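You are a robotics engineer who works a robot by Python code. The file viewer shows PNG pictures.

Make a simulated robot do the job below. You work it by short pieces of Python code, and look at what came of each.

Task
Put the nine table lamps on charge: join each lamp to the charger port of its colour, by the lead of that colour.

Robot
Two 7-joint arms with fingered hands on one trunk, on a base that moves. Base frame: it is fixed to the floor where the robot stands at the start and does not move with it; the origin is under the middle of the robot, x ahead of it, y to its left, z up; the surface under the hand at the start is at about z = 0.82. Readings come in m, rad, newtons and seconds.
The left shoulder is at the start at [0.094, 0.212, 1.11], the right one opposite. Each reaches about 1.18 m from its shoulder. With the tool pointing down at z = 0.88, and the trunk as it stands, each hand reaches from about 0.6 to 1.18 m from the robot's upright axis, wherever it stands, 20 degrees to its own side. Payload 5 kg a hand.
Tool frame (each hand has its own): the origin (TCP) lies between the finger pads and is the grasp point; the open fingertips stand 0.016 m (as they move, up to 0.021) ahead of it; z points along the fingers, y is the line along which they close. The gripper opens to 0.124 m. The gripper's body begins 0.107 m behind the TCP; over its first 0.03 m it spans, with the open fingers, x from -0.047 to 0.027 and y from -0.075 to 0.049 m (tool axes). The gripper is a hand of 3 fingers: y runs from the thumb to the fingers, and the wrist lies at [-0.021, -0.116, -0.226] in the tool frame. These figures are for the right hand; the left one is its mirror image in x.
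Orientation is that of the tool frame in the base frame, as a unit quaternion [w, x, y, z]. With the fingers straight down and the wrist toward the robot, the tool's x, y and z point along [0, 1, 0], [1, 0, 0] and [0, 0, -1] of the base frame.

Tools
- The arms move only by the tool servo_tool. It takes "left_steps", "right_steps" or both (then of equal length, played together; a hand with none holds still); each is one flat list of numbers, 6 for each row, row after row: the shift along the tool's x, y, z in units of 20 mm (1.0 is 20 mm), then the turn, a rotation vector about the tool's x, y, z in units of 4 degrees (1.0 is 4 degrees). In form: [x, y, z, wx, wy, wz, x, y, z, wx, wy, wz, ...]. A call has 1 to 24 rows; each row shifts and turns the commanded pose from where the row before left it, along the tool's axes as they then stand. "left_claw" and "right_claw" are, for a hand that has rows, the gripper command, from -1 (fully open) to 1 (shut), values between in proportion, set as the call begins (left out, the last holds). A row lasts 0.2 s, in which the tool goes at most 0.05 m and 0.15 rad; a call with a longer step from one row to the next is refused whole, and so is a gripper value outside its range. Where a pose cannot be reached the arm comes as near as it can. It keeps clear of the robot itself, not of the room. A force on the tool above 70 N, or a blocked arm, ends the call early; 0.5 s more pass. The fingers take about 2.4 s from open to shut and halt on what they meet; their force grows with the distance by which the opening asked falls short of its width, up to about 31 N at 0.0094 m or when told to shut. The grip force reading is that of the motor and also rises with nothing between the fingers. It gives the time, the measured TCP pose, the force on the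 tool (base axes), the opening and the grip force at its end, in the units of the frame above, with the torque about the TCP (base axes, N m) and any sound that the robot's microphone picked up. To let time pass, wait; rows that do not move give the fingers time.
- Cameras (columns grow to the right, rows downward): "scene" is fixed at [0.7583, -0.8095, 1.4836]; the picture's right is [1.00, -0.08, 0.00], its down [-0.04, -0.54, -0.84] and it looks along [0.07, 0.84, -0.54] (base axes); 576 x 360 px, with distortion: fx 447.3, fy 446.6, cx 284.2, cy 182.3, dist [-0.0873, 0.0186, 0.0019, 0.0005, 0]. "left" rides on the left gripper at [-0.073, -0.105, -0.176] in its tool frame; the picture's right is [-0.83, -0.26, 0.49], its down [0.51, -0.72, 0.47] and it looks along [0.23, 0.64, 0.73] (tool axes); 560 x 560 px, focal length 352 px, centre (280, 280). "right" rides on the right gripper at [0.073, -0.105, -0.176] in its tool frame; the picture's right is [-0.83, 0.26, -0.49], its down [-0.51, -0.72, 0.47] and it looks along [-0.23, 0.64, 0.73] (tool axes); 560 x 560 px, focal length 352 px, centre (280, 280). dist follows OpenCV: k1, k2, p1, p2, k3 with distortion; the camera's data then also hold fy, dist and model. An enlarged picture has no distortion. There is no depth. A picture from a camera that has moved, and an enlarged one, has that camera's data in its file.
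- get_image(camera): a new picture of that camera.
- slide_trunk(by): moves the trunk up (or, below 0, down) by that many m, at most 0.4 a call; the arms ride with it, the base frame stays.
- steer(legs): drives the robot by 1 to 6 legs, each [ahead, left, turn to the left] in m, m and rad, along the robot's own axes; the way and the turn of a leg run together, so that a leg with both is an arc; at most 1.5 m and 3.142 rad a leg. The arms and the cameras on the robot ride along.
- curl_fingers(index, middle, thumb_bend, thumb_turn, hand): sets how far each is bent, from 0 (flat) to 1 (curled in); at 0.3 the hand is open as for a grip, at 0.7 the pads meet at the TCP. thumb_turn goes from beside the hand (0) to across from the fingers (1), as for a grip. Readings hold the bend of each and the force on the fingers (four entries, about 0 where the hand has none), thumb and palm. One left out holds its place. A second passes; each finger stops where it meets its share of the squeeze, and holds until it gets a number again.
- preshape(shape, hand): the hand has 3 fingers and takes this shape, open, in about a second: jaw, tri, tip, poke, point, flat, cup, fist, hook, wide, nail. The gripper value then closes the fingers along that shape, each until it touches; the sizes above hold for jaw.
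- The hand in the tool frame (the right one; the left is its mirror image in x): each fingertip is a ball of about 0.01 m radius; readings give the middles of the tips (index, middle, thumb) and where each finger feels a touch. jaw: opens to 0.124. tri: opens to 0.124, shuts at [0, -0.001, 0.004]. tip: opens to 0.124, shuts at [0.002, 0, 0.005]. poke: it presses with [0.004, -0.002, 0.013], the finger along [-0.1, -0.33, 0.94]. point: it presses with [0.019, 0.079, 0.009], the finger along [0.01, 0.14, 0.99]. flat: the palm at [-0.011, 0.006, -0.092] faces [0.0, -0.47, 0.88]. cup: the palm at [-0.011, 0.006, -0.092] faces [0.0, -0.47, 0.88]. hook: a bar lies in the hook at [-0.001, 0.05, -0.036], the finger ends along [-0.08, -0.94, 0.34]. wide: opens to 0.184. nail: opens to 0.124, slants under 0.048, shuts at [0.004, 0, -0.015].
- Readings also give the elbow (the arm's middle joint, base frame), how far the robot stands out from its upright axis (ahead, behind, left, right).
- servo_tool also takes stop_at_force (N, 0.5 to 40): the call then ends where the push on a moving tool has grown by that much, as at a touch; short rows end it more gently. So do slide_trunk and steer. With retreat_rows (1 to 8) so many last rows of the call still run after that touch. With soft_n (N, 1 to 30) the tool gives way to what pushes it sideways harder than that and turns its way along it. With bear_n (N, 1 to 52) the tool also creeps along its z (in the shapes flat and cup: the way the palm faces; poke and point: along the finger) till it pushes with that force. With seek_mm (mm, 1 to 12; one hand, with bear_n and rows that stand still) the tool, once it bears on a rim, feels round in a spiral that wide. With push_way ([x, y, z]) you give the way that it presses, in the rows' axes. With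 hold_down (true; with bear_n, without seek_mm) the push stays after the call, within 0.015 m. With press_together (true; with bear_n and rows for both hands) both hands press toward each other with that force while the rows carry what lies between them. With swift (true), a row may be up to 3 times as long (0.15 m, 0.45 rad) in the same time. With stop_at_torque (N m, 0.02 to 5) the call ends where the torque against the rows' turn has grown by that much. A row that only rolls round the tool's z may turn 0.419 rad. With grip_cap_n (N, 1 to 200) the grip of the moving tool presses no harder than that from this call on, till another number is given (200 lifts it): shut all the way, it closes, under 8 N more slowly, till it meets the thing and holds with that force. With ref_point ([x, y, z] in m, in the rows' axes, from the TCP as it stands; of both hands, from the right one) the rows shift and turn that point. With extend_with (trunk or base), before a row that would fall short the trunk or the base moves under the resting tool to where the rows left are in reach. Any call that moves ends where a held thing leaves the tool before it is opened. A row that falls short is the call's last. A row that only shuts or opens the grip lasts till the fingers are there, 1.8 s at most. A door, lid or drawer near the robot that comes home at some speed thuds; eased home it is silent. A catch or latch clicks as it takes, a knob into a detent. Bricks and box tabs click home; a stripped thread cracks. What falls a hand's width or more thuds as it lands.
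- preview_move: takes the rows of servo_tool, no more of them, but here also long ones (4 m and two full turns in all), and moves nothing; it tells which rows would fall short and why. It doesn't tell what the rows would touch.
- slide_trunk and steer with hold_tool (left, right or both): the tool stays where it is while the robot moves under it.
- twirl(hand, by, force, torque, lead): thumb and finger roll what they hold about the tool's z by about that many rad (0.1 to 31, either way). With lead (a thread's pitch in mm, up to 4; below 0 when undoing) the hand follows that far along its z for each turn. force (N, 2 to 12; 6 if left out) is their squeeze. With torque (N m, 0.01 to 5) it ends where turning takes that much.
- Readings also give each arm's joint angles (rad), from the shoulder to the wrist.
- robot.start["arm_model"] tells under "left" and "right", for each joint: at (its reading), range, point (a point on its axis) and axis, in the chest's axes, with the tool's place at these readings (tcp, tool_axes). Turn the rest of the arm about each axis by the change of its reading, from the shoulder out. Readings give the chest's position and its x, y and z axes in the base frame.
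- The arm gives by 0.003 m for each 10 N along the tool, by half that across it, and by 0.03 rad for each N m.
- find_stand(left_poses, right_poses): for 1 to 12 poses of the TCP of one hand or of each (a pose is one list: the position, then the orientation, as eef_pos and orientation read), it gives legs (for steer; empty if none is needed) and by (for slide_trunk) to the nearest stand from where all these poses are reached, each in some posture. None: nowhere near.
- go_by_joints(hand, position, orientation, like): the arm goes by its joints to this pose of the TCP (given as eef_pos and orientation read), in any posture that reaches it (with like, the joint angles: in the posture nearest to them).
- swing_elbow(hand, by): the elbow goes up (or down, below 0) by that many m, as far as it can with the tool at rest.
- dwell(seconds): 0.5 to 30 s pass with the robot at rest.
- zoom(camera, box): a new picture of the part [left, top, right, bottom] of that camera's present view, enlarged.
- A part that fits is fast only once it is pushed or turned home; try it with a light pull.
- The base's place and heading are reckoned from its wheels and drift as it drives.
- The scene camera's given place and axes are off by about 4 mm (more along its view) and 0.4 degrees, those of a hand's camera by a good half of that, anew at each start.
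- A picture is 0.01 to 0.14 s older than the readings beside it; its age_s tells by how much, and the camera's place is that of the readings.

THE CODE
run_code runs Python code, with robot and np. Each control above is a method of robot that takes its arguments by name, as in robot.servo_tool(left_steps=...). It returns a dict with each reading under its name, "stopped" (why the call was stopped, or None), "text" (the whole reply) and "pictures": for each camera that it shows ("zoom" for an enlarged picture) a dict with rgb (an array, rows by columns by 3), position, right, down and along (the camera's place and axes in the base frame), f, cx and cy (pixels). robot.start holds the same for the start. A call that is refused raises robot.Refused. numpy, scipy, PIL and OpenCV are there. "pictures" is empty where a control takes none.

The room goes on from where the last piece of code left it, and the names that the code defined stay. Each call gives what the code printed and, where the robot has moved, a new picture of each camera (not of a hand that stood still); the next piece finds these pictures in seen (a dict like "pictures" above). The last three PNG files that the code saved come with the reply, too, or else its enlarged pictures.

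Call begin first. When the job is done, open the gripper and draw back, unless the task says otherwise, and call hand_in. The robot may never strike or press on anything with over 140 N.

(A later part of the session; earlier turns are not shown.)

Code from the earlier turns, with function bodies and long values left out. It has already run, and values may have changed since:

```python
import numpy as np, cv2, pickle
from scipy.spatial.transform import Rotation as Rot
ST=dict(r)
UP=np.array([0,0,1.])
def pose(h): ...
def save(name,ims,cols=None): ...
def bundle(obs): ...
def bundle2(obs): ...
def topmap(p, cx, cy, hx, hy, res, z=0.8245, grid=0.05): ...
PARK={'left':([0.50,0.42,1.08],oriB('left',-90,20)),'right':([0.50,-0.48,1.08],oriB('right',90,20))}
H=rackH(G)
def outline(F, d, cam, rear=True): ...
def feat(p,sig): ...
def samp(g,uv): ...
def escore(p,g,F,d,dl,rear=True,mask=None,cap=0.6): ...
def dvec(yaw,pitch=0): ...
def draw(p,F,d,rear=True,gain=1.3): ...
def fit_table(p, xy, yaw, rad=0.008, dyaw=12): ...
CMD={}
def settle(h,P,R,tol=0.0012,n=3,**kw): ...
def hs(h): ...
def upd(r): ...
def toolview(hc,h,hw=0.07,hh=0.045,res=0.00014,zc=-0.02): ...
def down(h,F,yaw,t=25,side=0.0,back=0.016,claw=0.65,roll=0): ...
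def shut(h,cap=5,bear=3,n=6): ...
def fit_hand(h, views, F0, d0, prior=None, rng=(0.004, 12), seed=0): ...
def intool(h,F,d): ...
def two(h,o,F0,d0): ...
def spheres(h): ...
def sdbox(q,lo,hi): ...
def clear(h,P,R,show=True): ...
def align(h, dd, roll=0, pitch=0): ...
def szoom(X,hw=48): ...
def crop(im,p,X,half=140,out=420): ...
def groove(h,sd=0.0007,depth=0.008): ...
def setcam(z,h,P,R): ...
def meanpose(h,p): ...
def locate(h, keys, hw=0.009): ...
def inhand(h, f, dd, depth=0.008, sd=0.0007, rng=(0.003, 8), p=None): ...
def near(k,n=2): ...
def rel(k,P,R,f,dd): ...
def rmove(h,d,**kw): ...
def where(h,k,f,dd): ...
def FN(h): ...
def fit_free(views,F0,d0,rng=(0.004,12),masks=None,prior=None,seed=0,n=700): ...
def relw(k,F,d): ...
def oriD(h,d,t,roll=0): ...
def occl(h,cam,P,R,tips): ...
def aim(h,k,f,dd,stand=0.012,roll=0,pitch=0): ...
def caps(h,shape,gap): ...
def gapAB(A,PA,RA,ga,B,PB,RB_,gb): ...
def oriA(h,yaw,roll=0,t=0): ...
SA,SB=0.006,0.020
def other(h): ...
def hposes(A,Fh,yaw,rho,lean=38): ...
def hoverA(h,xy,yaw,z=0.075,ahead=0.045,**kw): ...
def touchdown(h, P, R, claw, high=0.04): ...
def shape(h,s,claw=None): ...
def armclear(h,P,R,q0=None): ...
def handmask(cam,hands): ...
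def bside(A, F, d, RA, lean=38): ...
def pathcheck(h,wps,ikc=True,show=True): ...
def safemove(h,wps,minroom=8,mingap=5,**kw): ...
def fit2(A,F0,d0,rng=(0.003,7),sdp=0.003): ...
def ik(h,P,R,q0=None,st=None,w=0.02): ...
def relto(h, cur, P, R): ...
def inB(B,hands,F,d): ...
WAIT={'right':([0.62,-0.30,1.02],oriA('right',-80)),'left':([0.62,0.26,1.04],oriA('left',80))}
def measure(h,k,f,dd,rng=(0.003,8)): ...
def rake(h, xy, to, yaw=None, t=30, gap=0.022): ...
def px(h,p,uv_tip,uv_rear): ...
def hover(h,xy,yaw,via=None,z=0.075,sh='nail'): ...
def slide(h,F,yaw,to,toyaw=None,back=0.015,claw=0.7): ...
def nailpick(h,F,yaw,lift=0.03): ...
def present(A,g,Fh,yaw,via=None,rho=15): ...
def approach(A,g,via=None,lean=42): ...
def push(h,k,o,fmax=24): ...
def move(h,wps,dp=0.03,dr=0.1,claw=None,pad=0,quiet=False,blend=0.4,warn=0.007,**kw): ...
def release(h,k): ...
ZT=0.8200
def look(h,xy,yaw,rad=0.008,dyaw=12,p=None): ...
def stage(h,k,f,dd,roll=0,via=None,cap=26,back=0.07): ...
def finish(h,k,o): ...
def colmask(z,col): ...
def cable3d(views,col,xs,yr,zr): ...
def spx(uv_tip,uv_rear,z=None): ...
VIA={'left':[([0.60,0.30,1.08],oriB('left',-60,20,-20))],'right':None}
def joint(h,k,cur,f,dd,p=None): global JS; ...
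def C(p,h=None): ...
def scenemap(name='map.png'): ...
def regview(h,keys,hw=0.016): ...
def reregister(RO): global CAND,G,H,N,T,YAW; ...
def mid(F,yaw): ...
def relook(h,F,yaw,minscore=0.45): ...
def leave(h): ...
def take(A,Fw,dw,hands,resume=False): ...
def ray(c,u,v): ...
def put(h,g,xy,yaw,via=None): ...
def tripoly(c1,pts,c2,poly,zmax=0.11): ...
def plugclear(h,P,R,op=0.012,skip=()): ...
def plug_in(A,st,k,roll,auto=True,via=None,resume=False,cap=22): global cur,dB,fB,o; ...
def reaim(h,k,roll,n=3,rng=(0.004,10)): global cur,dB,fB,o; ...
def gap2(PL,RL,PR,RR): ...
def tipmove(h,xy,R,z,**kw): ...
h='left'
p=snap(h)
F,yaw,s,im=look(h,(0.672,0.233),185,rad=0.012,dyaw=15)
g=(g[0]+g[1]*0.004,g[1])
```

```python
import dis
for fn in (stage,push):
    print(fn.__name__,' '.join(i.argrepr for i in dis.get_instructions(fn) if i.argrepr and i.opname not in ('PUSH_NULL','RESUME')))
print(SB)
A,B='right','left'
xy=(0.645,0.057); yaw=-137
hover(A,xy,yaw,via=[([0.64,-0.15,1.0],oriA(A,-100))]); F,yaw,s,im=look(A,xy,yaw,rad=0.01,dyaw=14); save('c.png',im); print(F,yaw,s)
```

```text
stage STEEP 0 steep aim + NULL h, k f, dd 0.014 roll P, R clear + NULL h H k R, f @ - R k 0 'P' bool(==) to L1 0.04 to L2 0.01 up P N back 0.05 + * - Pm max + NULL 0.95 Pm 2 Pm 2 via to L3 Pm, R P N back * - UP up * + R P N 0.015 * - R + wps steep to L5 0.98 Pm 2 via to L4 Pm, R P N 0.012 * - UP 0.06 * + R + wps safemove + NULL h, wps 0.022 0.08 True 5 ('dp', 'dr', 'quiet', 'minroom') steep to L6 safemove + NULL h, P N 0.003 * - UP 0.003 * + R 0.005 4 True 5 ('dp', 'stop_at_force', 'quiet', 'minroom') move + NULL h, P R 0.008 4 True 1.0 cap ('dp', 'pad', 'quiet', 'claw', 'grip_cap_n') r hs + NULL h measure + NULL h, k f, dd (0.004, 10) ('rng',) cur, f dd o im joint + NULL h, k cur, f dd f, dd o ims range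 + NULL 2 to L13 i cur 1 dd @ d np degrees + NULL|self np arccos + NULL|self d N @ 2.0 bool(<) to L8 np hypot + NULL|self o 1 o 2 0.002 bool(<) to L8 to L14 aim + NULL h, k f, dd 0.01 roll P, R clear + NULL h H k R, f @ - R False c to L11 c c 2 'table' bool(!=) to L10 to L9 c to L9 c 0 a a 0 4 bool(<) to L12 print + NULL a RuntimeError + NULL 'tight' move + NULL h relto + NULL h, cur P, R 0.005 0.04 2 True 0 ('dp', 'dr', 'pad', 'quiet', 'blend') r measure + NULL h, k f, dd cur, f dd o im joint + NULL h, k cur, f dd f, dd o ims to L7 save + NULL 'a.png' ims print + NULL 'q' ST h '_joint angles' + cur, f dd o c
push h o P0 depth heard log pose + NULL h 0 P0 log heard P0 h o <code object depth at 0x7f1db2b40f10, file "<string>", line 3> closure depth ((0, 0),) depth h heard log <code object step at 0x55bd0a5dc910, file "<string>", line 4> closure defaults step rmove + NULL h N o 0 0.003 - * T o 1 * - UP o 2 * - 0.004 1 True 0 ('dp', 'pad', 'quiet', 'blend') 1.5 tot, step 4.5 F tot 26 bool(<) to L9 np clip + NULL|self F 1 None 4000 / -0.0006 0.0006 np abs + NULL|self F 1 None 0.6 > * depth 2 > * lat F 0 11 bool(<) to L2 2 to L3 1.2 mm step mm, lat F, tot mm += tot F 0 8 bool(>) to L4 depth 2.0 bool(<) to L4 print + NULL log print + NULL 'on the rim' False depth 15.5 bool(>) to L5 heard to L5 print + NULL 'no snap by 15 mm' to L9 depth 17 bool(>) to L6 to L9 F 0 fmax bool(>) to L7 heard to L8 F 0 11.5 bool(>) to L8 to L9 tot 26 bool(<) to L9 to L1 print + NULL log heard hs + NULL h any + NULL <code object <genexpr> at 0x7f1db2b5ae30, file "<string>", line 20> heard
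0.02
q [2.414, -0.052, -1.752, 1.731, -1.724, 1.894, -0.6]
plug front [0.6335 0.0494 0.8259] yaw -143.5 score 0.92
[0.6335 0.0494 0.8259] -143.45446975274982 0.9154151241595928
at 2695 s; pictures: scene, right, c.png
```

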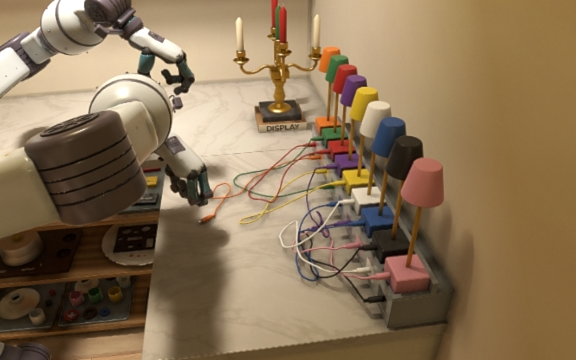

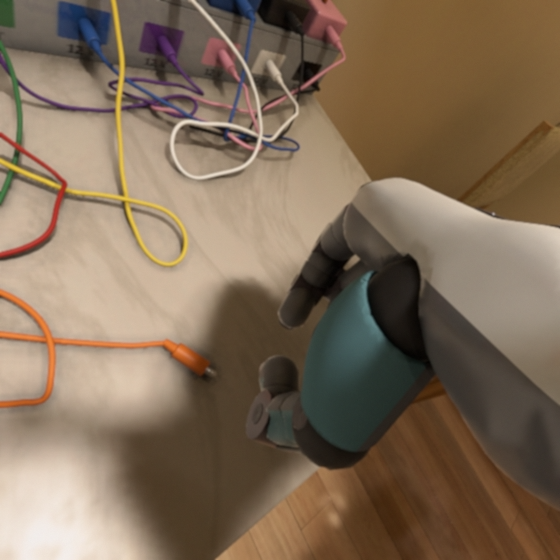

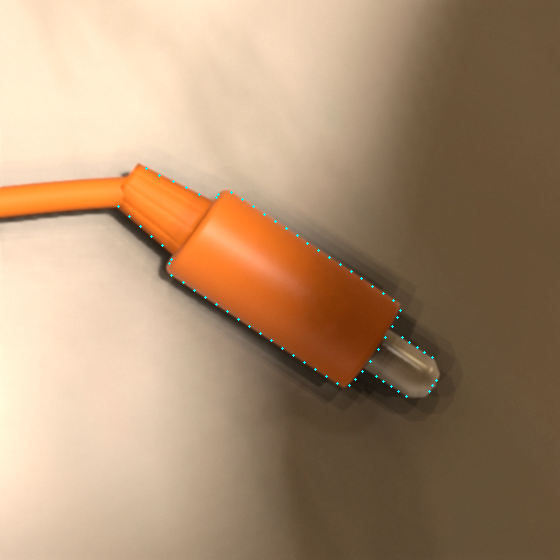

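```python
g=nailpick(A,F,yaw); present(A,g,[0.75,-0.025,0.935],-55)
st=approach(A,g,via=VIA[B]); inB(B,st[2],st[0],st[1])
```

```text
down: off plan [-0.3 -0.8 -0.7] touch [[0.0105, 0.0153, -0.0036], None, None]
None [0.6339 0.0494 0.8131]
right open 0.006 grip 5.0 ff [5.2, 0.0, 0.1, 0.0, 4.9, 0.0] tips [0.0063, 0.0104, -0.0149] [0.0019, -0.0145, -0.017] touch [[0.006, 0.0043, -0.0114], None, [0.0027, -0.0071, -0.0141]] F [0.48, 0.05, 3.29]
right open 0.0029 grip 12.1 ff [9.7, 0.0, 0.0, 0.0, 9.5, 0.0] tips [0.0071, 0.0097, -0.0141] [0.0028, -0.0142, -0.0173] touch [[0.0062, 0.004, -0.0117], None, [0.004, -0.0076, -0.0129]] F [0.9, -0.2, -0.8]
right open 0.0038 grip 12.4 ff [10.3, 0.1, 0.1, 0.1, 10.1, 0.0] tips [0.0071, 0.0097, -0.0141] [0.0033, -0.0151, -0.0167] touch [[0.0059, 0.0027, -0.0124], None, [0.0038, -0.0072, -0.0123]] F [0.3, -0.1, 0.0]
two-view fit 1.78 shift in A axes [ 1.2 -1.3 -0.3] dir [-0.999  0.017 -0.032]
two-view fit 1.72 shift in A axes [-0.1  0.4  0.4] dir [-0.998  0.058 -0.026]
for B: back 21.0 across -0.6 outward 1.9
at 2719 s; pictures: scene, right, left, a.png
```

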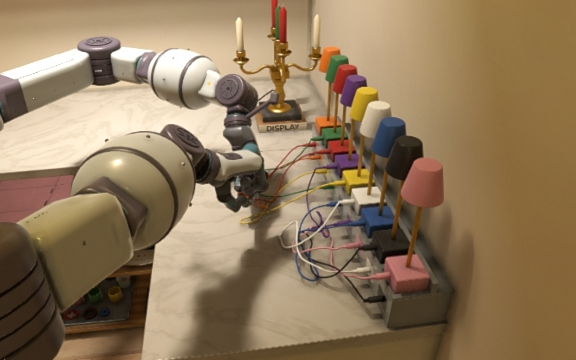

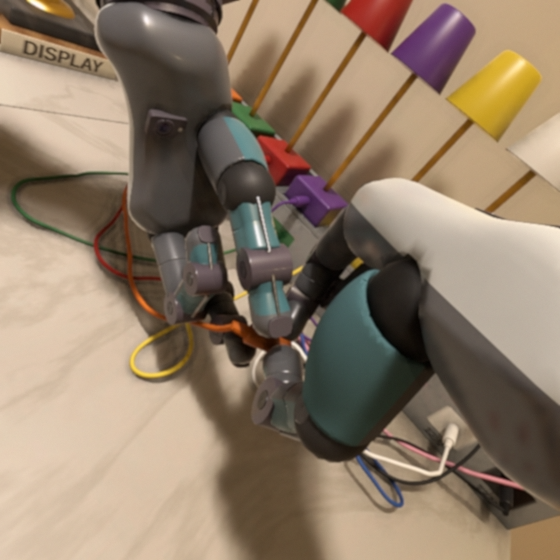

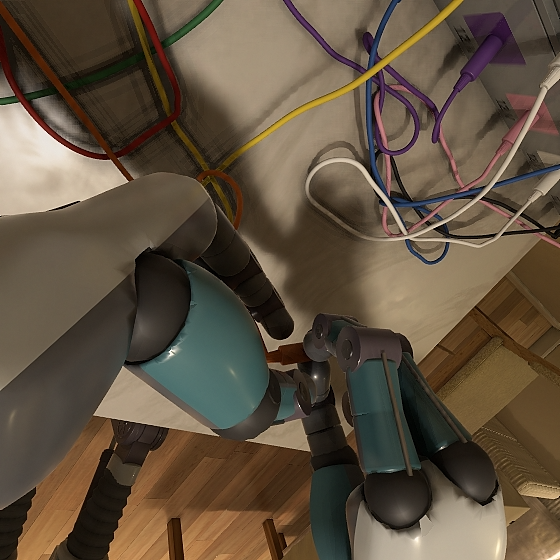

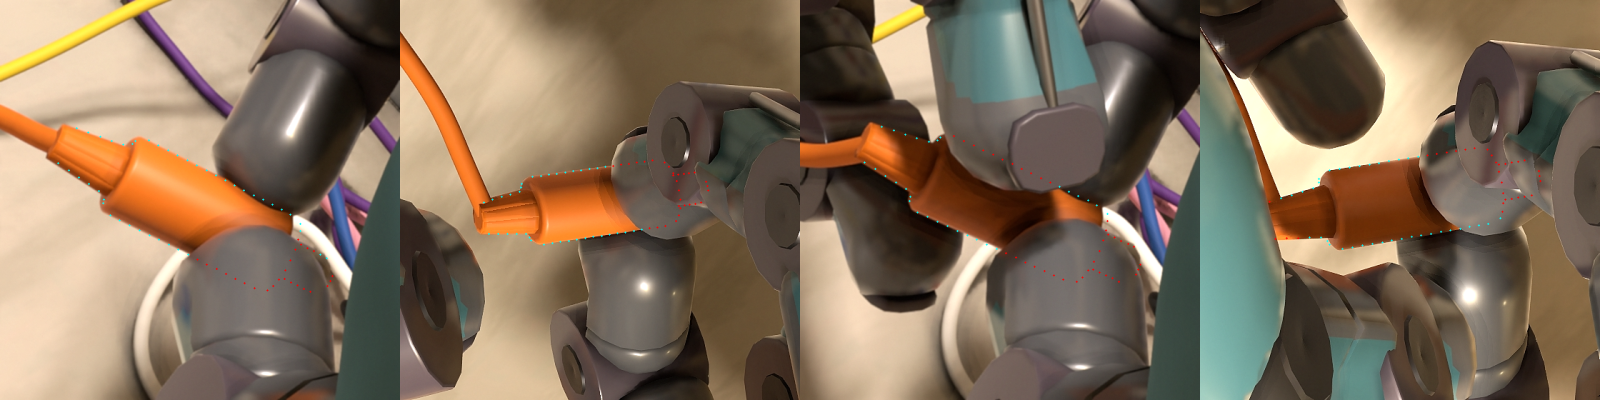

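```python
SB=0.0185
fB,dB=take(A,*st)
safemove(A,[WAIT[A]],quiet=True)
upd(robot.servo_tool(**{B+'_steps':[0]*6*4,B+'_claw':1.0},grip_cap_n=17)); hs(B)
fB,dB,im=inhand(B,fB,dB,depth=0,sd=0.001,rng=(0.003,8)); save('c.png',im)
```

```text
for B: back 21.0 across -0.6 outward 1.9
left open 0.0077 grip 6.3 ff [6.3, 0.0, 0.0, 0.0, 4.8, 0.0] tips [-0.0025, 0.0123, 0.0057] [-0.0003, -0.0151, 0.0028] touch [[-0.0024, 0.006, 0.0046], None, [-0.0011, -0.0062, 0.0027]] F [0.02, 0.12, -0.01]
left open 0.0077 grip 13.8 ff [12.6, 0.0, 0.0, 0.1, 12.2, 0.0] tips [-0.0038, 0.0116, 0.0053] [0.001, -0.0133, 0.0033] touch [[-0.0031, 0.0065, 0.0034], None, [-0.0011, -0.0062, 0.0014]] F [0.2, -0.1, -0.4]
fit 0.87 in tool: front [-0.016  -0.0045  0.0146] dir [-0.7976 -0.203   0.568 ] lean 35.5 side -11.7 back 18.3 off [-0.   0.1 -0. ]
left open 0.0065 grip 7.7 ff [7.7, 0.1, 0.0, 0.0, 7.6, 0.0] tips [-0.0026, 0.0109, 0.0054] [0.0017, -0.0148, 0.0032] touch [[-0.0026, 0.0043, 0.0039], None, [-0.0001, -0.0074, 0.0027]] F [0.23, 0.24, -0.12]
fit 0.88 in tool: front [-0.0153 -0.006   0.015 ] dir [-0.7873 -0.2321  0.5712] lean 36.0 side -13.4 back 18.8 off [-0.1  0.3  0. ]
at 2732 s; pictures: scene, right, left, b.png, c.png
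```

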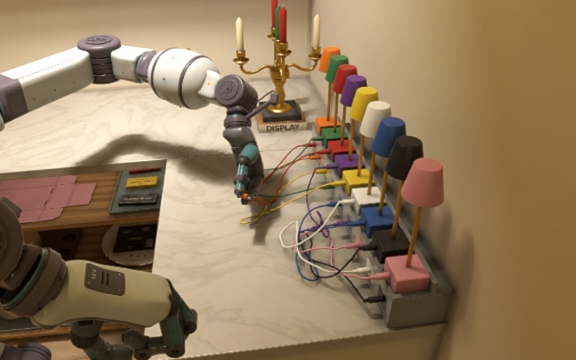

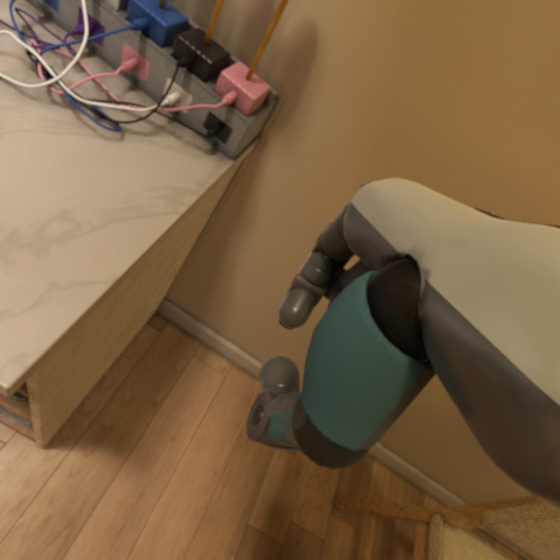

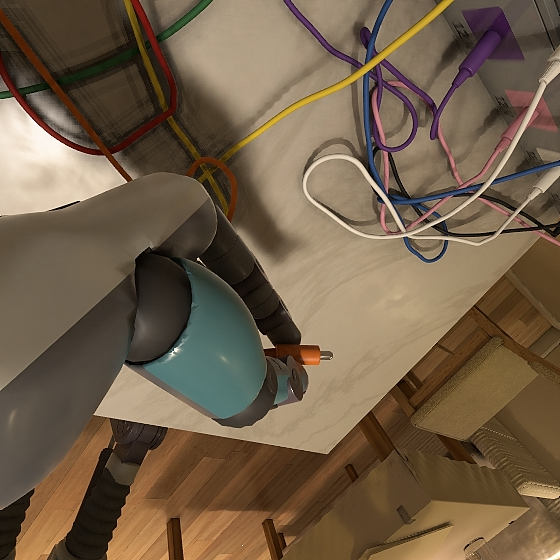

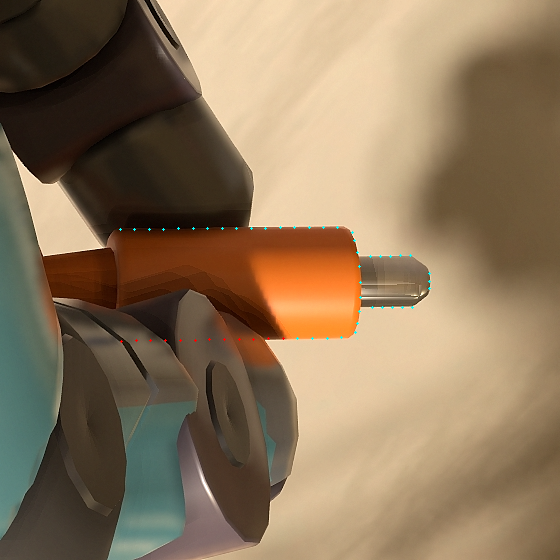

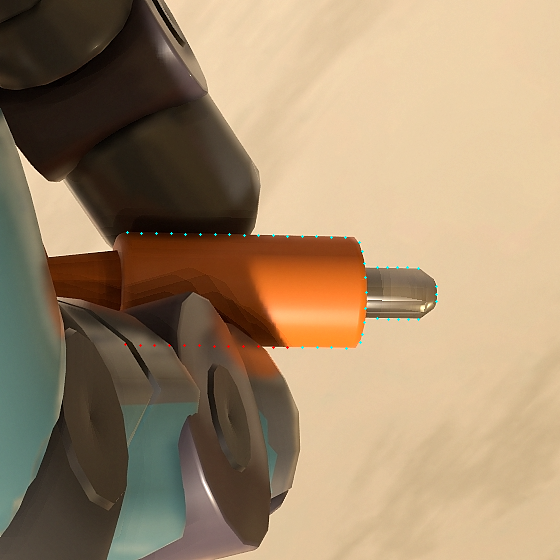

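```python
P,R=pose(B); Fw=P+R@fB; dw=R@dB; print(Fw,dw,np.degrees(np.arctan2(dw[1],dw[0])))
ax=np.cross(dw,dvec(np.degrees(np.arctan2(dw[1],dw[0])))); Rn=Rot.from_rotvec(ax).as_matrix()@R
Pn=np.array([0.675,0.02,ZT+0.015])-Rn@fB
c=clear(B,Pn,Rn); print([o for o in c if o[2]=='table'][:4])
low=[o for o in c if o[2]=='table'][0][0]
if low<2: Pn[2]+=(2-low)/1000
safemove(B,[(Pn+UP*0.05,Rn),(Pn+UP*0.012,Rn)],dp=0.008,quiet=True,pad=1,minroom=2)
r=move(B,[(Pn,Rn)],dp=0.002,stop_at_force=2,pad=1); hs(B)
upd(robot.servo_tool(**{B+'_steps':[0]*6*3,B+'_claw':0.65})); CMD[B]=pose(B)
rmove(B,UP*0.06,dp=0.008,quiet=True)
safemove('left',[([0.62,0.12,1.0],None),PARK['left']],quiet=True); scenemap()
```

```text
[ 0.7462 -0.0243  0.9407] [ 0.5919 -0.7556  0.2806] -51.92897960869818
clear [(178, 'cam', 'shade'), (182, 'cam', 'base'), (191, 'cam', 'rack'), (195, 'cam', 'pole')] [(-38, 'pip', 'table')]
[(-38, 'pip', 'table'), (-28, 'mpip', 'table'), (-27, 'dip', 'table'), (-6, 'mcp', 'table')]
left at [0.665  0.0408 0.8737] err [ 1.   1.4 -1.2] rot [0.4 0.1 0.2] F [0.2, 0.2, -0.4] stop  q [ 2.26  1.14 -1.78  1.82 -1.02  1.24 -1.26] elb [0.33 0.45 1.12]
left open 0.0059 grip 8.0 ff [7.9, 0.0, 0.0, 0.0, 7.9, 0.0] tips [-0.0038, 0.0113, 0.0055] [0.0017, -0.0148, 0.0032] touch [[-0.0024, 0.0034, 0.0045], None, [-0.0004, -0.0066, 0.003]] F [0.2, 0.2, -0.4]
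at 2746 s; pictures: scene, left, map.png
```

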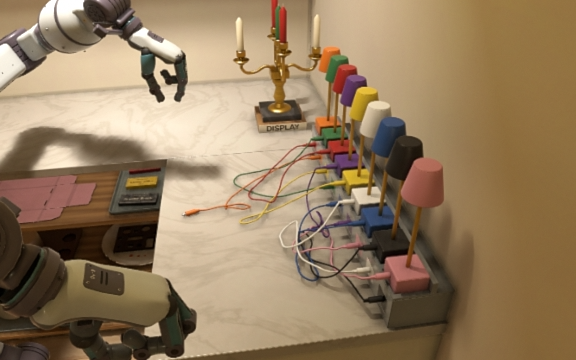

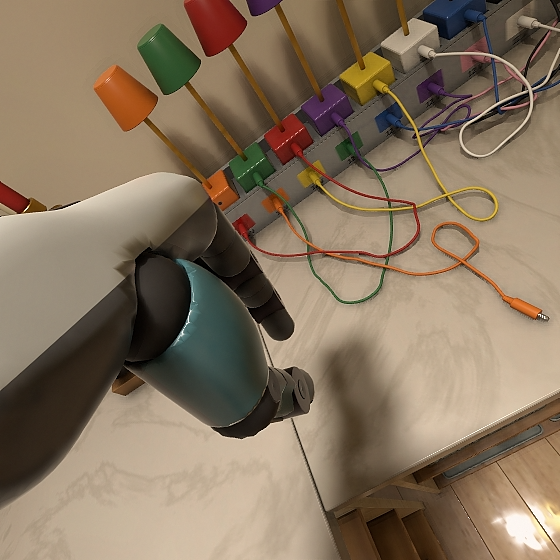

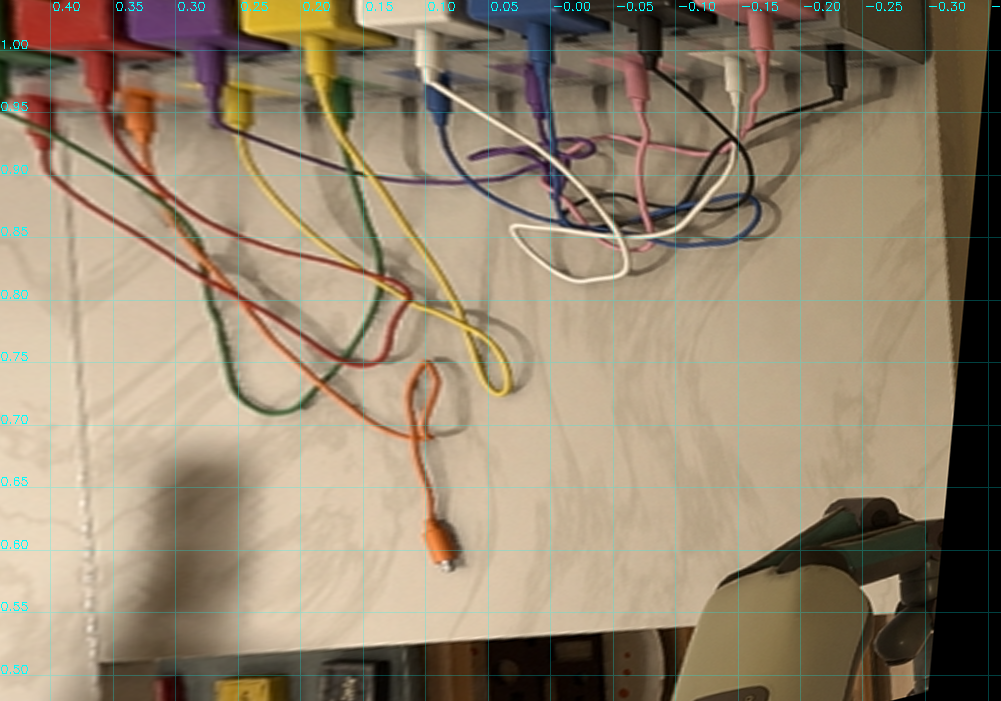

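```python
h='left'
hover(h,(0.603,0.086),200,via=[([0.60,0.15,0.98],oriA(h,190))])
F,yaw,s,im=look(h,(0.603,0.086),200,rad=0.012,dyaw=15); save('c.png',im)
```

```text
q [2.606, 0.791, -2.056, 2.166, -1.377, 1.906, 0.052]
plug front [0.5915 0.081  0.8259] yaw 202.5 score 0.93
at 2755 s; pictures: scene, left, c.png
```

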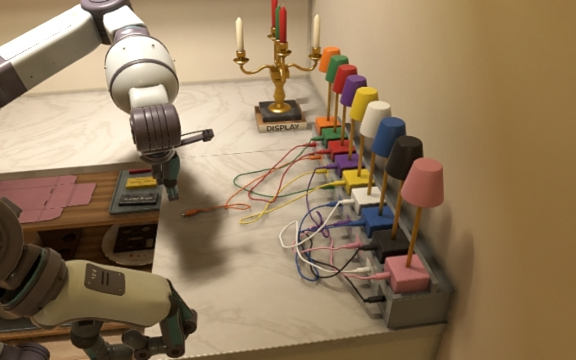

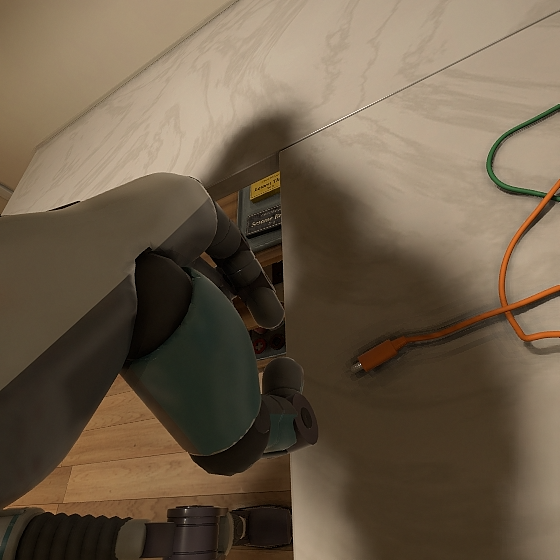

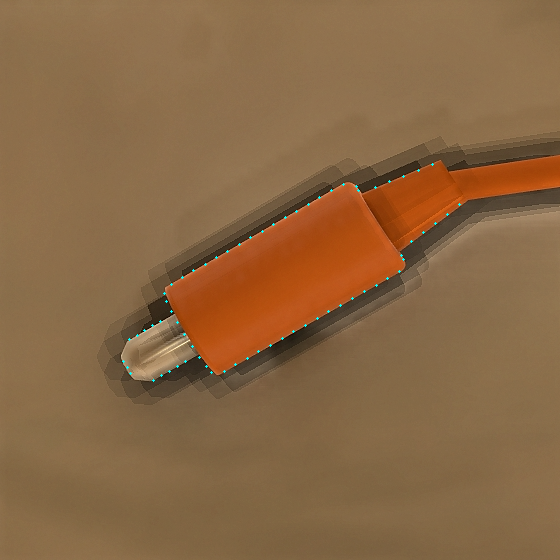

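```python
g=nailpick(h,F-dvec(yaw)*0.004,yaw); g=(g[0]+g[1]*0.004,g[1])
put(h,g,(0.65,-0.01),226)
safemove('left',[([0.62,0.12,0.97],oriA(h,185)),PARK['left']],quiet=True)
xy=(0.646,-0.005); yaw=-138
hover(A,xy,yaw,via=[([0.64,-0.15,1.0],oriA(A,-100))]); F,yaw,s,im=look(A,xy,yaw,rad=0.012,dyaw=15); save('c.png',im); print(F,yaw,s)
```

```text
down: off plan [1.2 0.2 0.1] touch [[-0.0097, 0.0148, -0.0052], None, None]
None [0.597  0.0835 0.8151]
left open 0.0062 grip 4.9 ff [6.9, 0.0, 0.1, 0.1, 4.9, 0.1] tips [-0.0063, 0.0113, -0.0151] [-0.0035, -0.015, -0.017] touch [[-0.0069, 0.0059, -0.0099], None, [-0.0039, -0.0067, -0.0138]] F [-0.01, 0.27, 2.89]
left open 0.004 grip 11.3 ff [9.6, 0.1, 0.0, 0.1, 9.4, 0.1] tips [-0.0059, 0.0107, -0.0146] [-0.0028, -0.0149, -0.0173] touch [[-0.0045, 0.0042, -0.0119], None, [-0.0033, -0.0076, -0.0138]] F [0.1, 0.1, -0.1]
left open 0.0037 grip 11.9 ff [10.7, 0.0, 0.1, 0.0, 10.3, 0.1] tips [-0.0059, 0.0107, -0.0146] [-0.0028, -0.0149, -0.0173] touch [[-0.0045, 0.0033, -0.0106], None, [-0.0037, -0.0076, -0.0129]] F [-0.4, -0.1, -0.7]
q [2.491, 0.059, -1.836, 1.869, -1.674, 1.803, -0.56]
plug front [ 0.6447 -0.0136  0.8259] yaw -136.1 score 0.89
[ 0.6447 -0.0136  0.8259] -136.07425414382018 0.8937820001748892
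at 2783 s; pictures: scene, right, left, c.png
```

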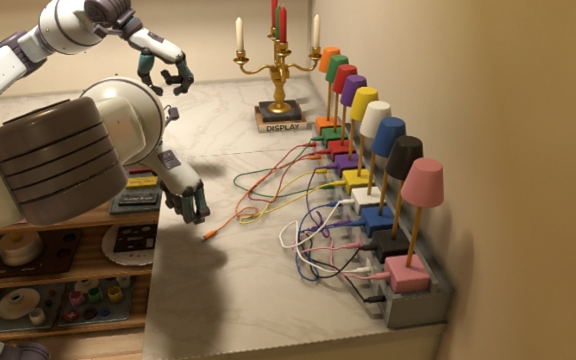

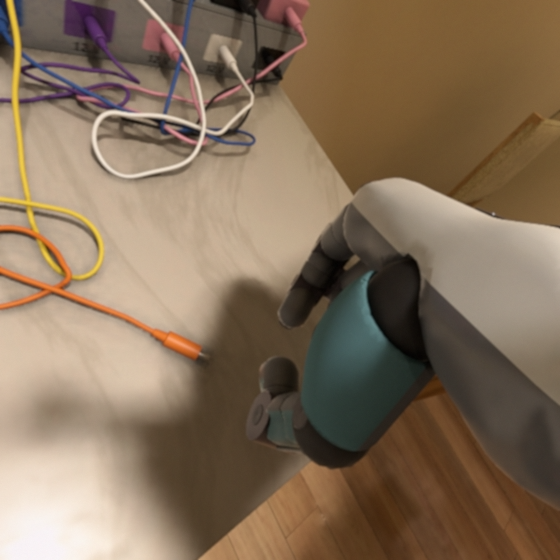

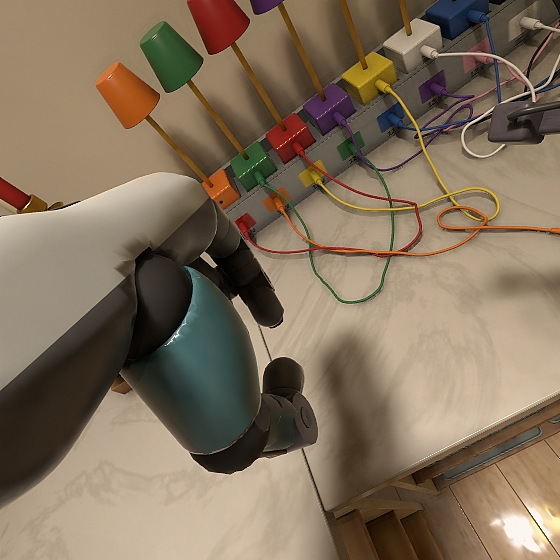

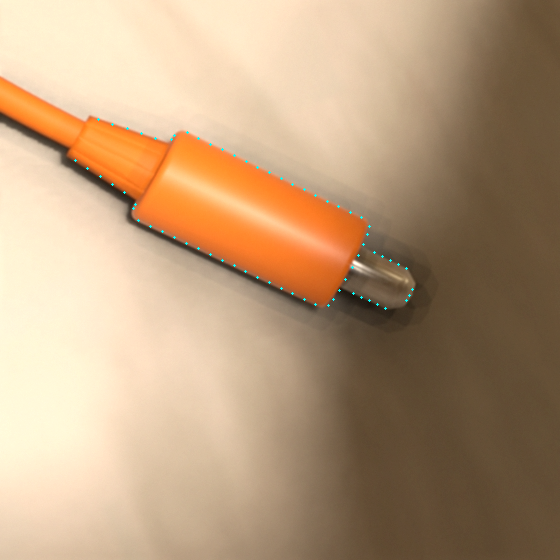

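```python
g=nailpick(A,F,yaw); present(A,g,[0.76,-0.03,0.935],-55)
st=approach(A,g,via=VIA[B]); fB,dB,back,off=inB(B,st[2],st[0],st[1])
```

```text
down: off plan [ 0.7 -0.3  0.1] touch [[0.0101, 0.0151, -0.0041], None, None]
None [ 0.6448 -0.0112  0.8146]
right open 0.0055 grip 5.4 ff [5.6, 0.0, 0.0, 0.0, 4.6, 0.1] tips [0.0056, 0.0111, -0.0151] [0.0032, -0.0152, -0.0162] touch [[0.0067, 0.0033, -0.0115], None, [0.0029, -0.0072, -0.0145]] F [-0.04, -0.04, 3.21]
right open 0.0045 grip 12.0 ff [9.7, 0.1, 0.0, 0.0, 9.6, 0.1] tips [0.0059, 0.0117, -0.0155] [0.002, -0.014, -0.017] touch [[0.004, 0.004, -0.012], None, [0.0032, -0.007, -0.0137]] F [0.5, 0.4, -0.5]
right open 0.0038 grip 11.7 ff [9.2, 0.0, 0.0, 0.0, 9.2, 0.1] tips [0.0073, 0.0103, -0.0145] [0.0023, -0.0136, -0.0162] touch [[0.0047, 0.0038, -0.0111], None, [0.0038, -0.0063, -0.0128]] F [-0.4, 1.1, -0.3]
two-view fit 1.80 shift in A axes [ 0.9 -0.7  0.1] dir [-0.999  0.031 -0.045]
two-view fit 1.65 shift in A axes [ 0.3 -1.2  0.5] dir [-0.998  0.036 -0.05 ]
for B: back 18.3 across 0.6 outward -0.4
at 2808 s; pictures: scene, right, left, a.png
```

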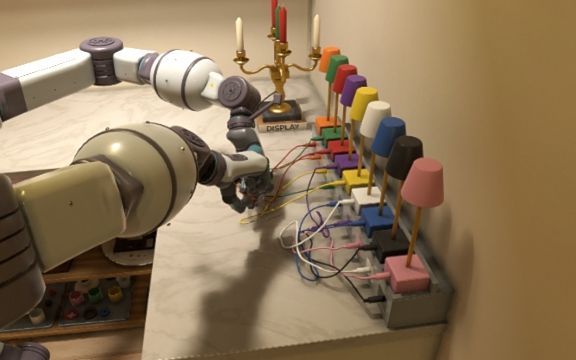

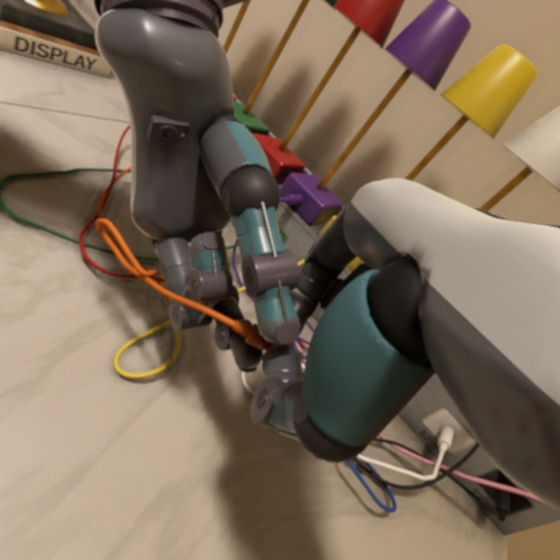

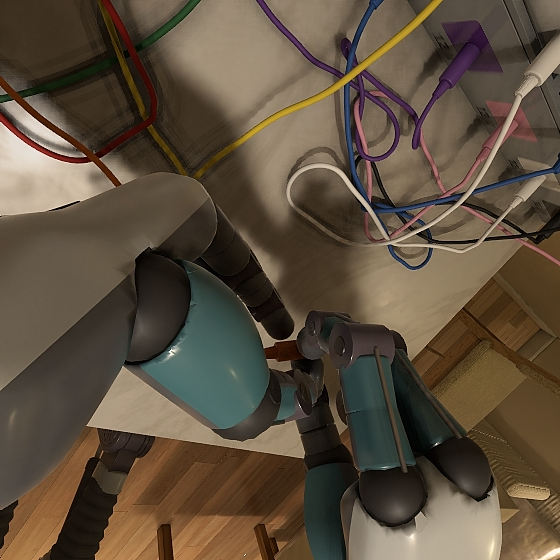

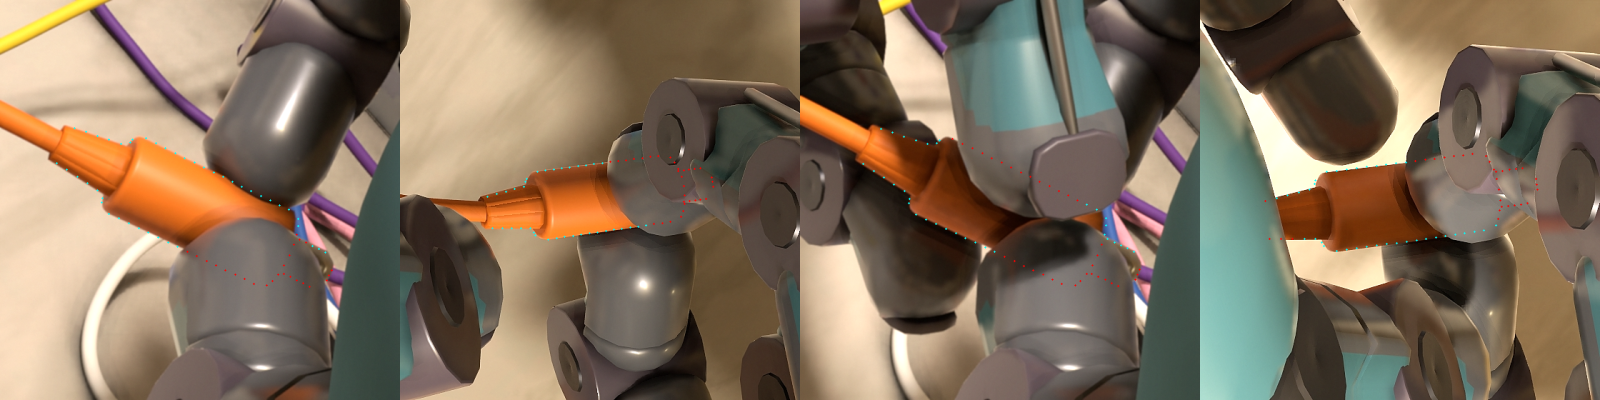

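```python
SB=0.0195
Rb=st[2][B][1]; dl=Rb@(off+dB*(back-SB)); print(dl)
rmove(B,dl,pad=1,quiet=True,blend=0)
nB=np.cross([0,1,0],dB); nB*=np.sign(nB[2])/np.linalg.norm(nB)
def gripinfo():
    tp=np.array(ST[B+'_fingertips']); tc=ST[B+'_touch']; D=tp[2]-tp[0]
    s='tips roll %.1f axial %.1f'%(D@nB*1000,(D-[0,D[1],0])@dB*1000)
    if tc and tc[0] is not None and tc[2] is not None: s+=' touch n: %.1f %.1f'%((np.array(tc[0])-tp[0])@nB*1000,(np.array(tc[2])-tp[2])@nB*1000)
    print(s,'grip',ST[B+'_finger forces'][0],ST[B+'_finger forces'][4])
for cap in (6,10,14):
    upd(robot.servo_tool(**{B+'_steps':[0]*6*4,B+'_claw':1.0},grip_cap_n=cap)); hs(B); gripinfo()
hs(A)
```

```text
[-0.0002  0.0013 -0.0006]
left open 0.0082 grip 6.5 ff [5.4, 0.1, 0.1, 0.0, 4.8, 0.1] tips [-0.0032, 0.0145, 0.0048] [0.0, -0.0145, 0.0029] touch [[-0.0034, 0.0072, 0.0052], None, [-0.0009, -0.0052, 0.0027]] F [-0.23, 0.01, -0.03]
tips roll 0.7 axial -3.7 touch n: 0.2 -0.7 grip 5.4 4.8
left open 0.0073 grip 10.1 ff [9.8, 0.0, 0.1, 0.0, 8.9, 0.0] tips [-0.003, 0.0124, 0.0049] [0.0004, -0.0131, 0.0031] touch [[-0.0037, 0.0066, 0.0049], None, [-0.0009, -0.0052, 0.0031]] F [-0.54, -0.56, -0.25]
tips roll 0.9 axial -3.7 touch n: -0.5 -0.9 grip 9.8 8.9
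left open 0.0073 grip 14.5 ff [13.2, 0.0, 0.0, 0.0, 12.5, 0.1] tips [-0.003, 0.0124, 0.0049] [0.0004, -0.0131, 0.0031] touch [[-0.0029, 0.0067, 0.0034], None, [-0.0014, -0.005, 0.0028]] F [-0.57, -0.52, 0.13]
tips roll 0.9 axial -3.7 touch n: -1.1 -1.4 grip 13.2 12.5
right open 0.0038 grip 12.0 ff [10.9, 0.0, 0.1, 0.1, 9.8, 0.1] tips [0.0065, 0.0101, -0.0146] [0.0036, -0.0155, -0.0162] touch [[0.0048, 0.0028, -0.0123], None, [0.0044, -0.0071, -0.0133]] F [0.49, 1.0, 0.9]
at 2813 s; pictures: scene, left
```

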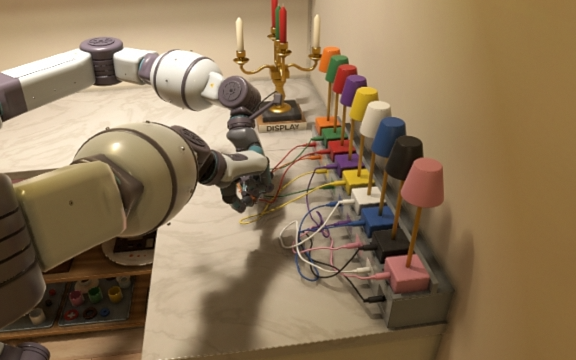

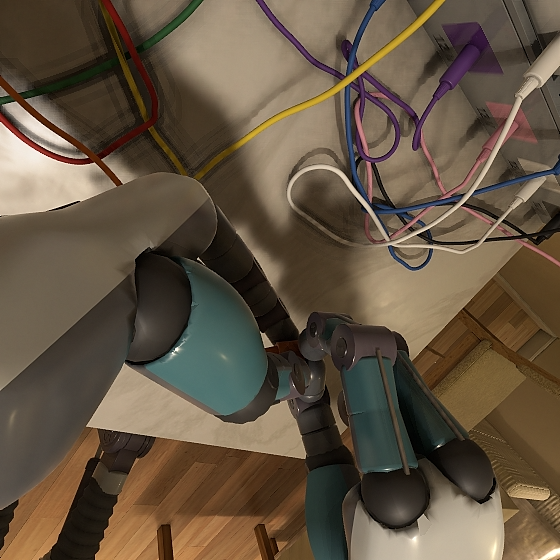

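```python
upd(robot.servo_tool(**{B+'_steps':[0]*6*2,B+'_claw':0.65}))
rmove(B,-Rb@nB*0.0009,pad=2,quiet=True,blend=0)
for cap in (6,10,14):
    upd(robot.servo_tool(**{B+'_steps':[0]*6*4,B+'_claw':1.0},grip_cap_n=cap)); hs(B); gripinfo()
hs(A)
```

```text
left open 0.0087 grip 6.1 ff [5.7, 0.0, 0.1, 0.0, 4.2, 0.1] tips [-0.0032, 0.0128, 0.0058] [-0.0001, -0.0152, 0.0031] touch [[-0.0022, 0.0066, 0.0053], None, [0.0, -0.0067, 0.0035]] F [0.12, 0.24, -0.15]
tips roll 0.0 axial -4.1 touch n: 0.3 0.4 grip 5.7 4.2
left open 0.0083 grip 10.2 ff [9.4, 0.0, 0.0, 0.0, 7.8, 0.0] tips [-0.0032, 0.0128, 0.0058] [0.0005, -0.0141, 0.0035] touch [[-0.0037, 0.0058, 0.0052], None, [-0.0002, -0.0059, 0.0032]] F [-0.29, -0.08, 0.13]
tips roll 0.7 axial -4.3 touch n: -0.8 -0.7 grip 9.4 7.8
left open 0.0077 grip 13.6 ff [13.7, 0.1, 0.0, 0.0, 11.7, 0.0] tips [-0.0031, 0.0119, 0.005] [0.0005, -0.0141, 0.0035] touch [[-0.003, 0.0058, 0.0052], None, [0.0, -0.0061, 0.0035]] F [-0.22, -0.07, -0.13]
tips roll 1.3 axial -3.7 touch n: 0.2 -0.3 grip 13.7 11.7
right open 0.0036 grip 11.6 ff [11.2, 0.0, 0.1, 0.0, 10.4, 0.1] tips [0.0055, 0.0098, -0.0139] [0.0036, -0.0155, -0.0162] touch [[0.0044, 0.0035, -0.0118], None, [0.0033, -0.0071, -0.0129]] F [-0.16, 0.02, 1.47]
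at 2819 s; pictures: scene
```

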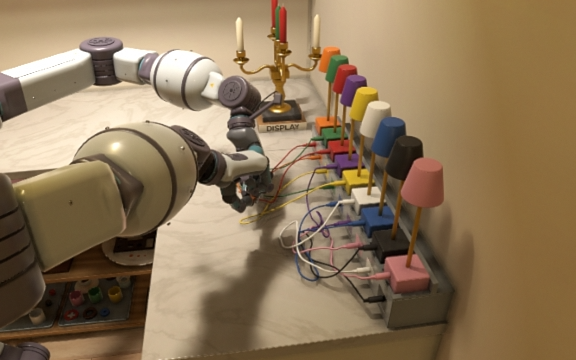

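```python
fB,dB=take(A,*st,resume=True); gripinfo()
safemove(A,[WAIT[A]],quiet=True)
upd(robot.servo_tool(**{B+'_steps':[0]*6*5})); hs(B); gripinfo()
fB,dB,im=inhand(B,fB,dB,depth=0,sd=0.001,rng=(0.003,8)); save('c.png',im)
for ro in (-8,-12,-15,-18):
    P,R=aim('left','Lorange',fB,dB,0.014,ro); print(ro,end=' '); clear('left',H['Lorange']-R@fB,R)
```

```text
for B: back 18.3 across 0.6 outward -0.4
left open 0.0073 grip 14.1 ff [12.9, 0.0, 0.0, 0.1, 12.7, 0.0] tips [-0.0034, 0.0127, 0.0053] [0.0004, -0.0138, 0.0028] touch [[-0.0024, 0.0062, 0.0053], None, [-0.0008, -0.0064, 0.0036]] F [1.0, 0.6, 1.2]
fit 0.81 in tool: front [-0.0169 -0.0035  0.017 ] dir [-0.7822 -0.1214  0.611 ] lean 38.0 side -7.0 back 20.3 off [ 0.5 -0.5  0.5]
tips roll 0.6 axial -4.5 touch n: 0.7 -0.2 grip 12.9 12.7
left open 0.0078 grip 14.2 ff [13.1, 0.1, 0.1, 0.1, 12.8, 0.0] tips [-0.0034, 0.0127, 0.0053] [0.0004, -0.0138, 0.0028] touch [[-0.0021, 0.0057, 0.004], None, [-0.0006, -0.0064, 0.0043]] F [-0.15, 0.22, 0.11]
tips roll 0.6 axial -4.5 touch n: -0.1 0.5 grip 13.1 12.8
fit 0.87 in tool: front [-0.0169 -0.0039  0.0164] dir [-0.7874 -0.1332  0.6019] lean 37.4 side -7.7 back 20.0 off [ 0.4 -0.7  0.3]
-8 clear [(17, 'thk', 'base'), (22, 'mcp', 'cand'), (24, 'dip', 'base'), (29, 'cam', 'shade')] [(93, 'mpip', 'table')]
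-12 clear [(17, 'mcp', 'cand'), (18, 'thk', 'base'), (25, 'dip', 'base'), (28, 'cam', 'shade')] [(90, 'mpip', 'table')]
-15 clear [(12, 'mcp', 'cand'), (19, 'thk', 'base'), (25, 'dip', 'base'), (27, 'dip', 'rack')] [(88, 'mpip', 'table')]
-18 clear [(9, 'mcp', 'cand'), (20, 'thk', 'base'), (25, 'dip', 'base'), (26, 'dip', 'rack')] [(86, 'mpip', 'table')]
at 2829 s; pictures: scene, right, b.png, c.png
```

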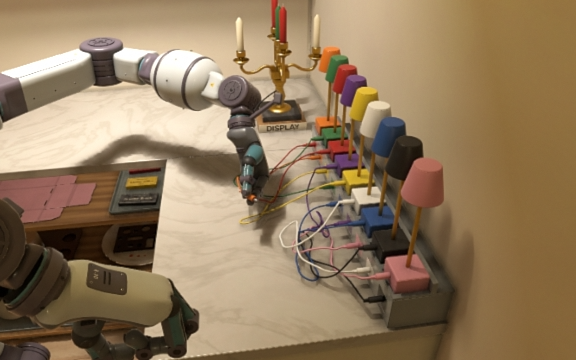

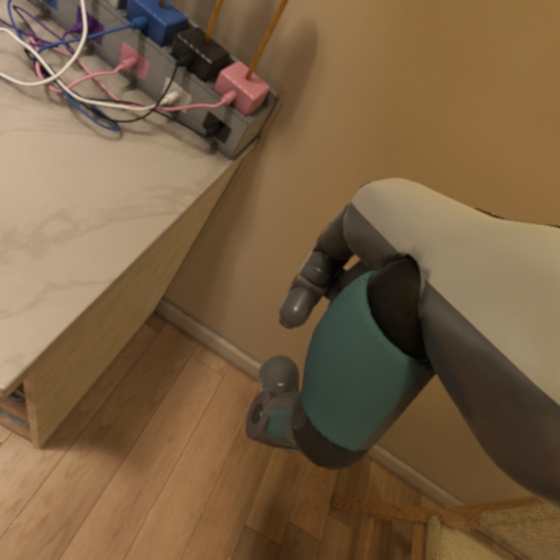

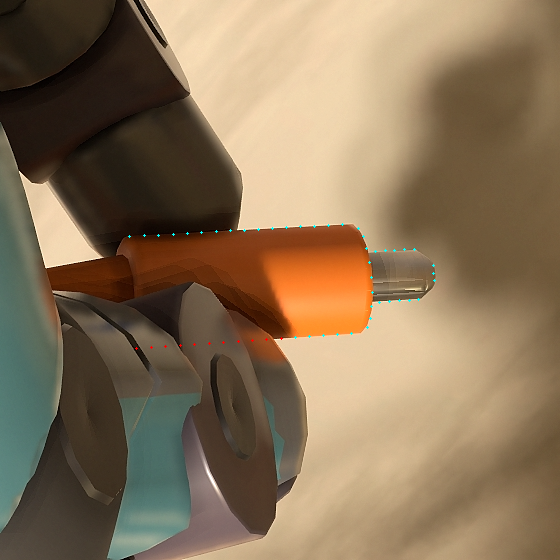

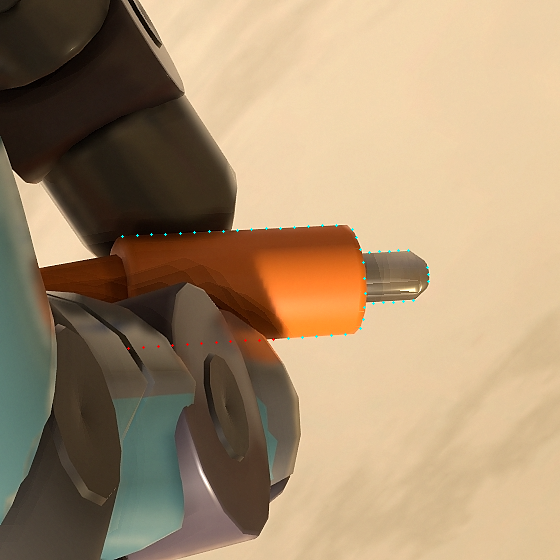

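```python
k='Lorange'
P,R=aim('left',k,fB,dB,0.014,-12)
via=[([0.77,0.04,0.985],R),([0.79,0.28,0.98],R)]
cur,fB,dB,o=stage(B,k,fB,dB,roll=-12,via=via,cap=14)
gripinfo(); print(JS,o)
```

```text
clear [(17, 'mcp', 'cand'), (18, 'thk', 'base'), (25, 'dip', 'base'), (28, 'cam', 'shade')] [(90, 'mpip', 'table')]
left open 0.0078 grip 14.0 ff [12.7, 0.0, 0.0, 0.1, 12.6, 0.0] tips [-0.0034, 0.0127, 0.0053] [0.0004, -0.0138, 0.0028] touch [[-0.0017, 0.0053, 0.0041], None, [-0.001, -0.0056, 0.004]] F [-0.12, 0.02, -0.59]
sockets ['Lorange'] shift [0.4 0.9 0.4] res 0.1
fit 0.84 in tool: front [-0.0168 -0.0043  0.0162] dir [-0.7881 -0.1551  0.5957] lean 37.1 side -8.9 back 19.9 off [ 0.4 -0.7  0.3]
pin tip (in,left,up) mm [-14.3   0.3   1.9] yaw -1.0 pitch 0.9
joint fit 1.38, scene points 32 moved in tool [0.7 1.3 2.6] pin tip (in,left,up) mm [-13.4   1.2  -1. ] yaw -1.1 pitch -0.3
q [2.513, 0.988, -2.054, 1.536, -2.11, 1.347, -0.454]
tips roll 0.6 axial -4.5 touch n: 0.2 -0.0 grip 12.7 12.6
(np.float64(1.3811767782970434), np.float64(32.0), np.float64(0.0029779991991211487)) [-0.0134  0.0012 -0.001 ]
at 2839 s; pictures: scene, left, a.png
```

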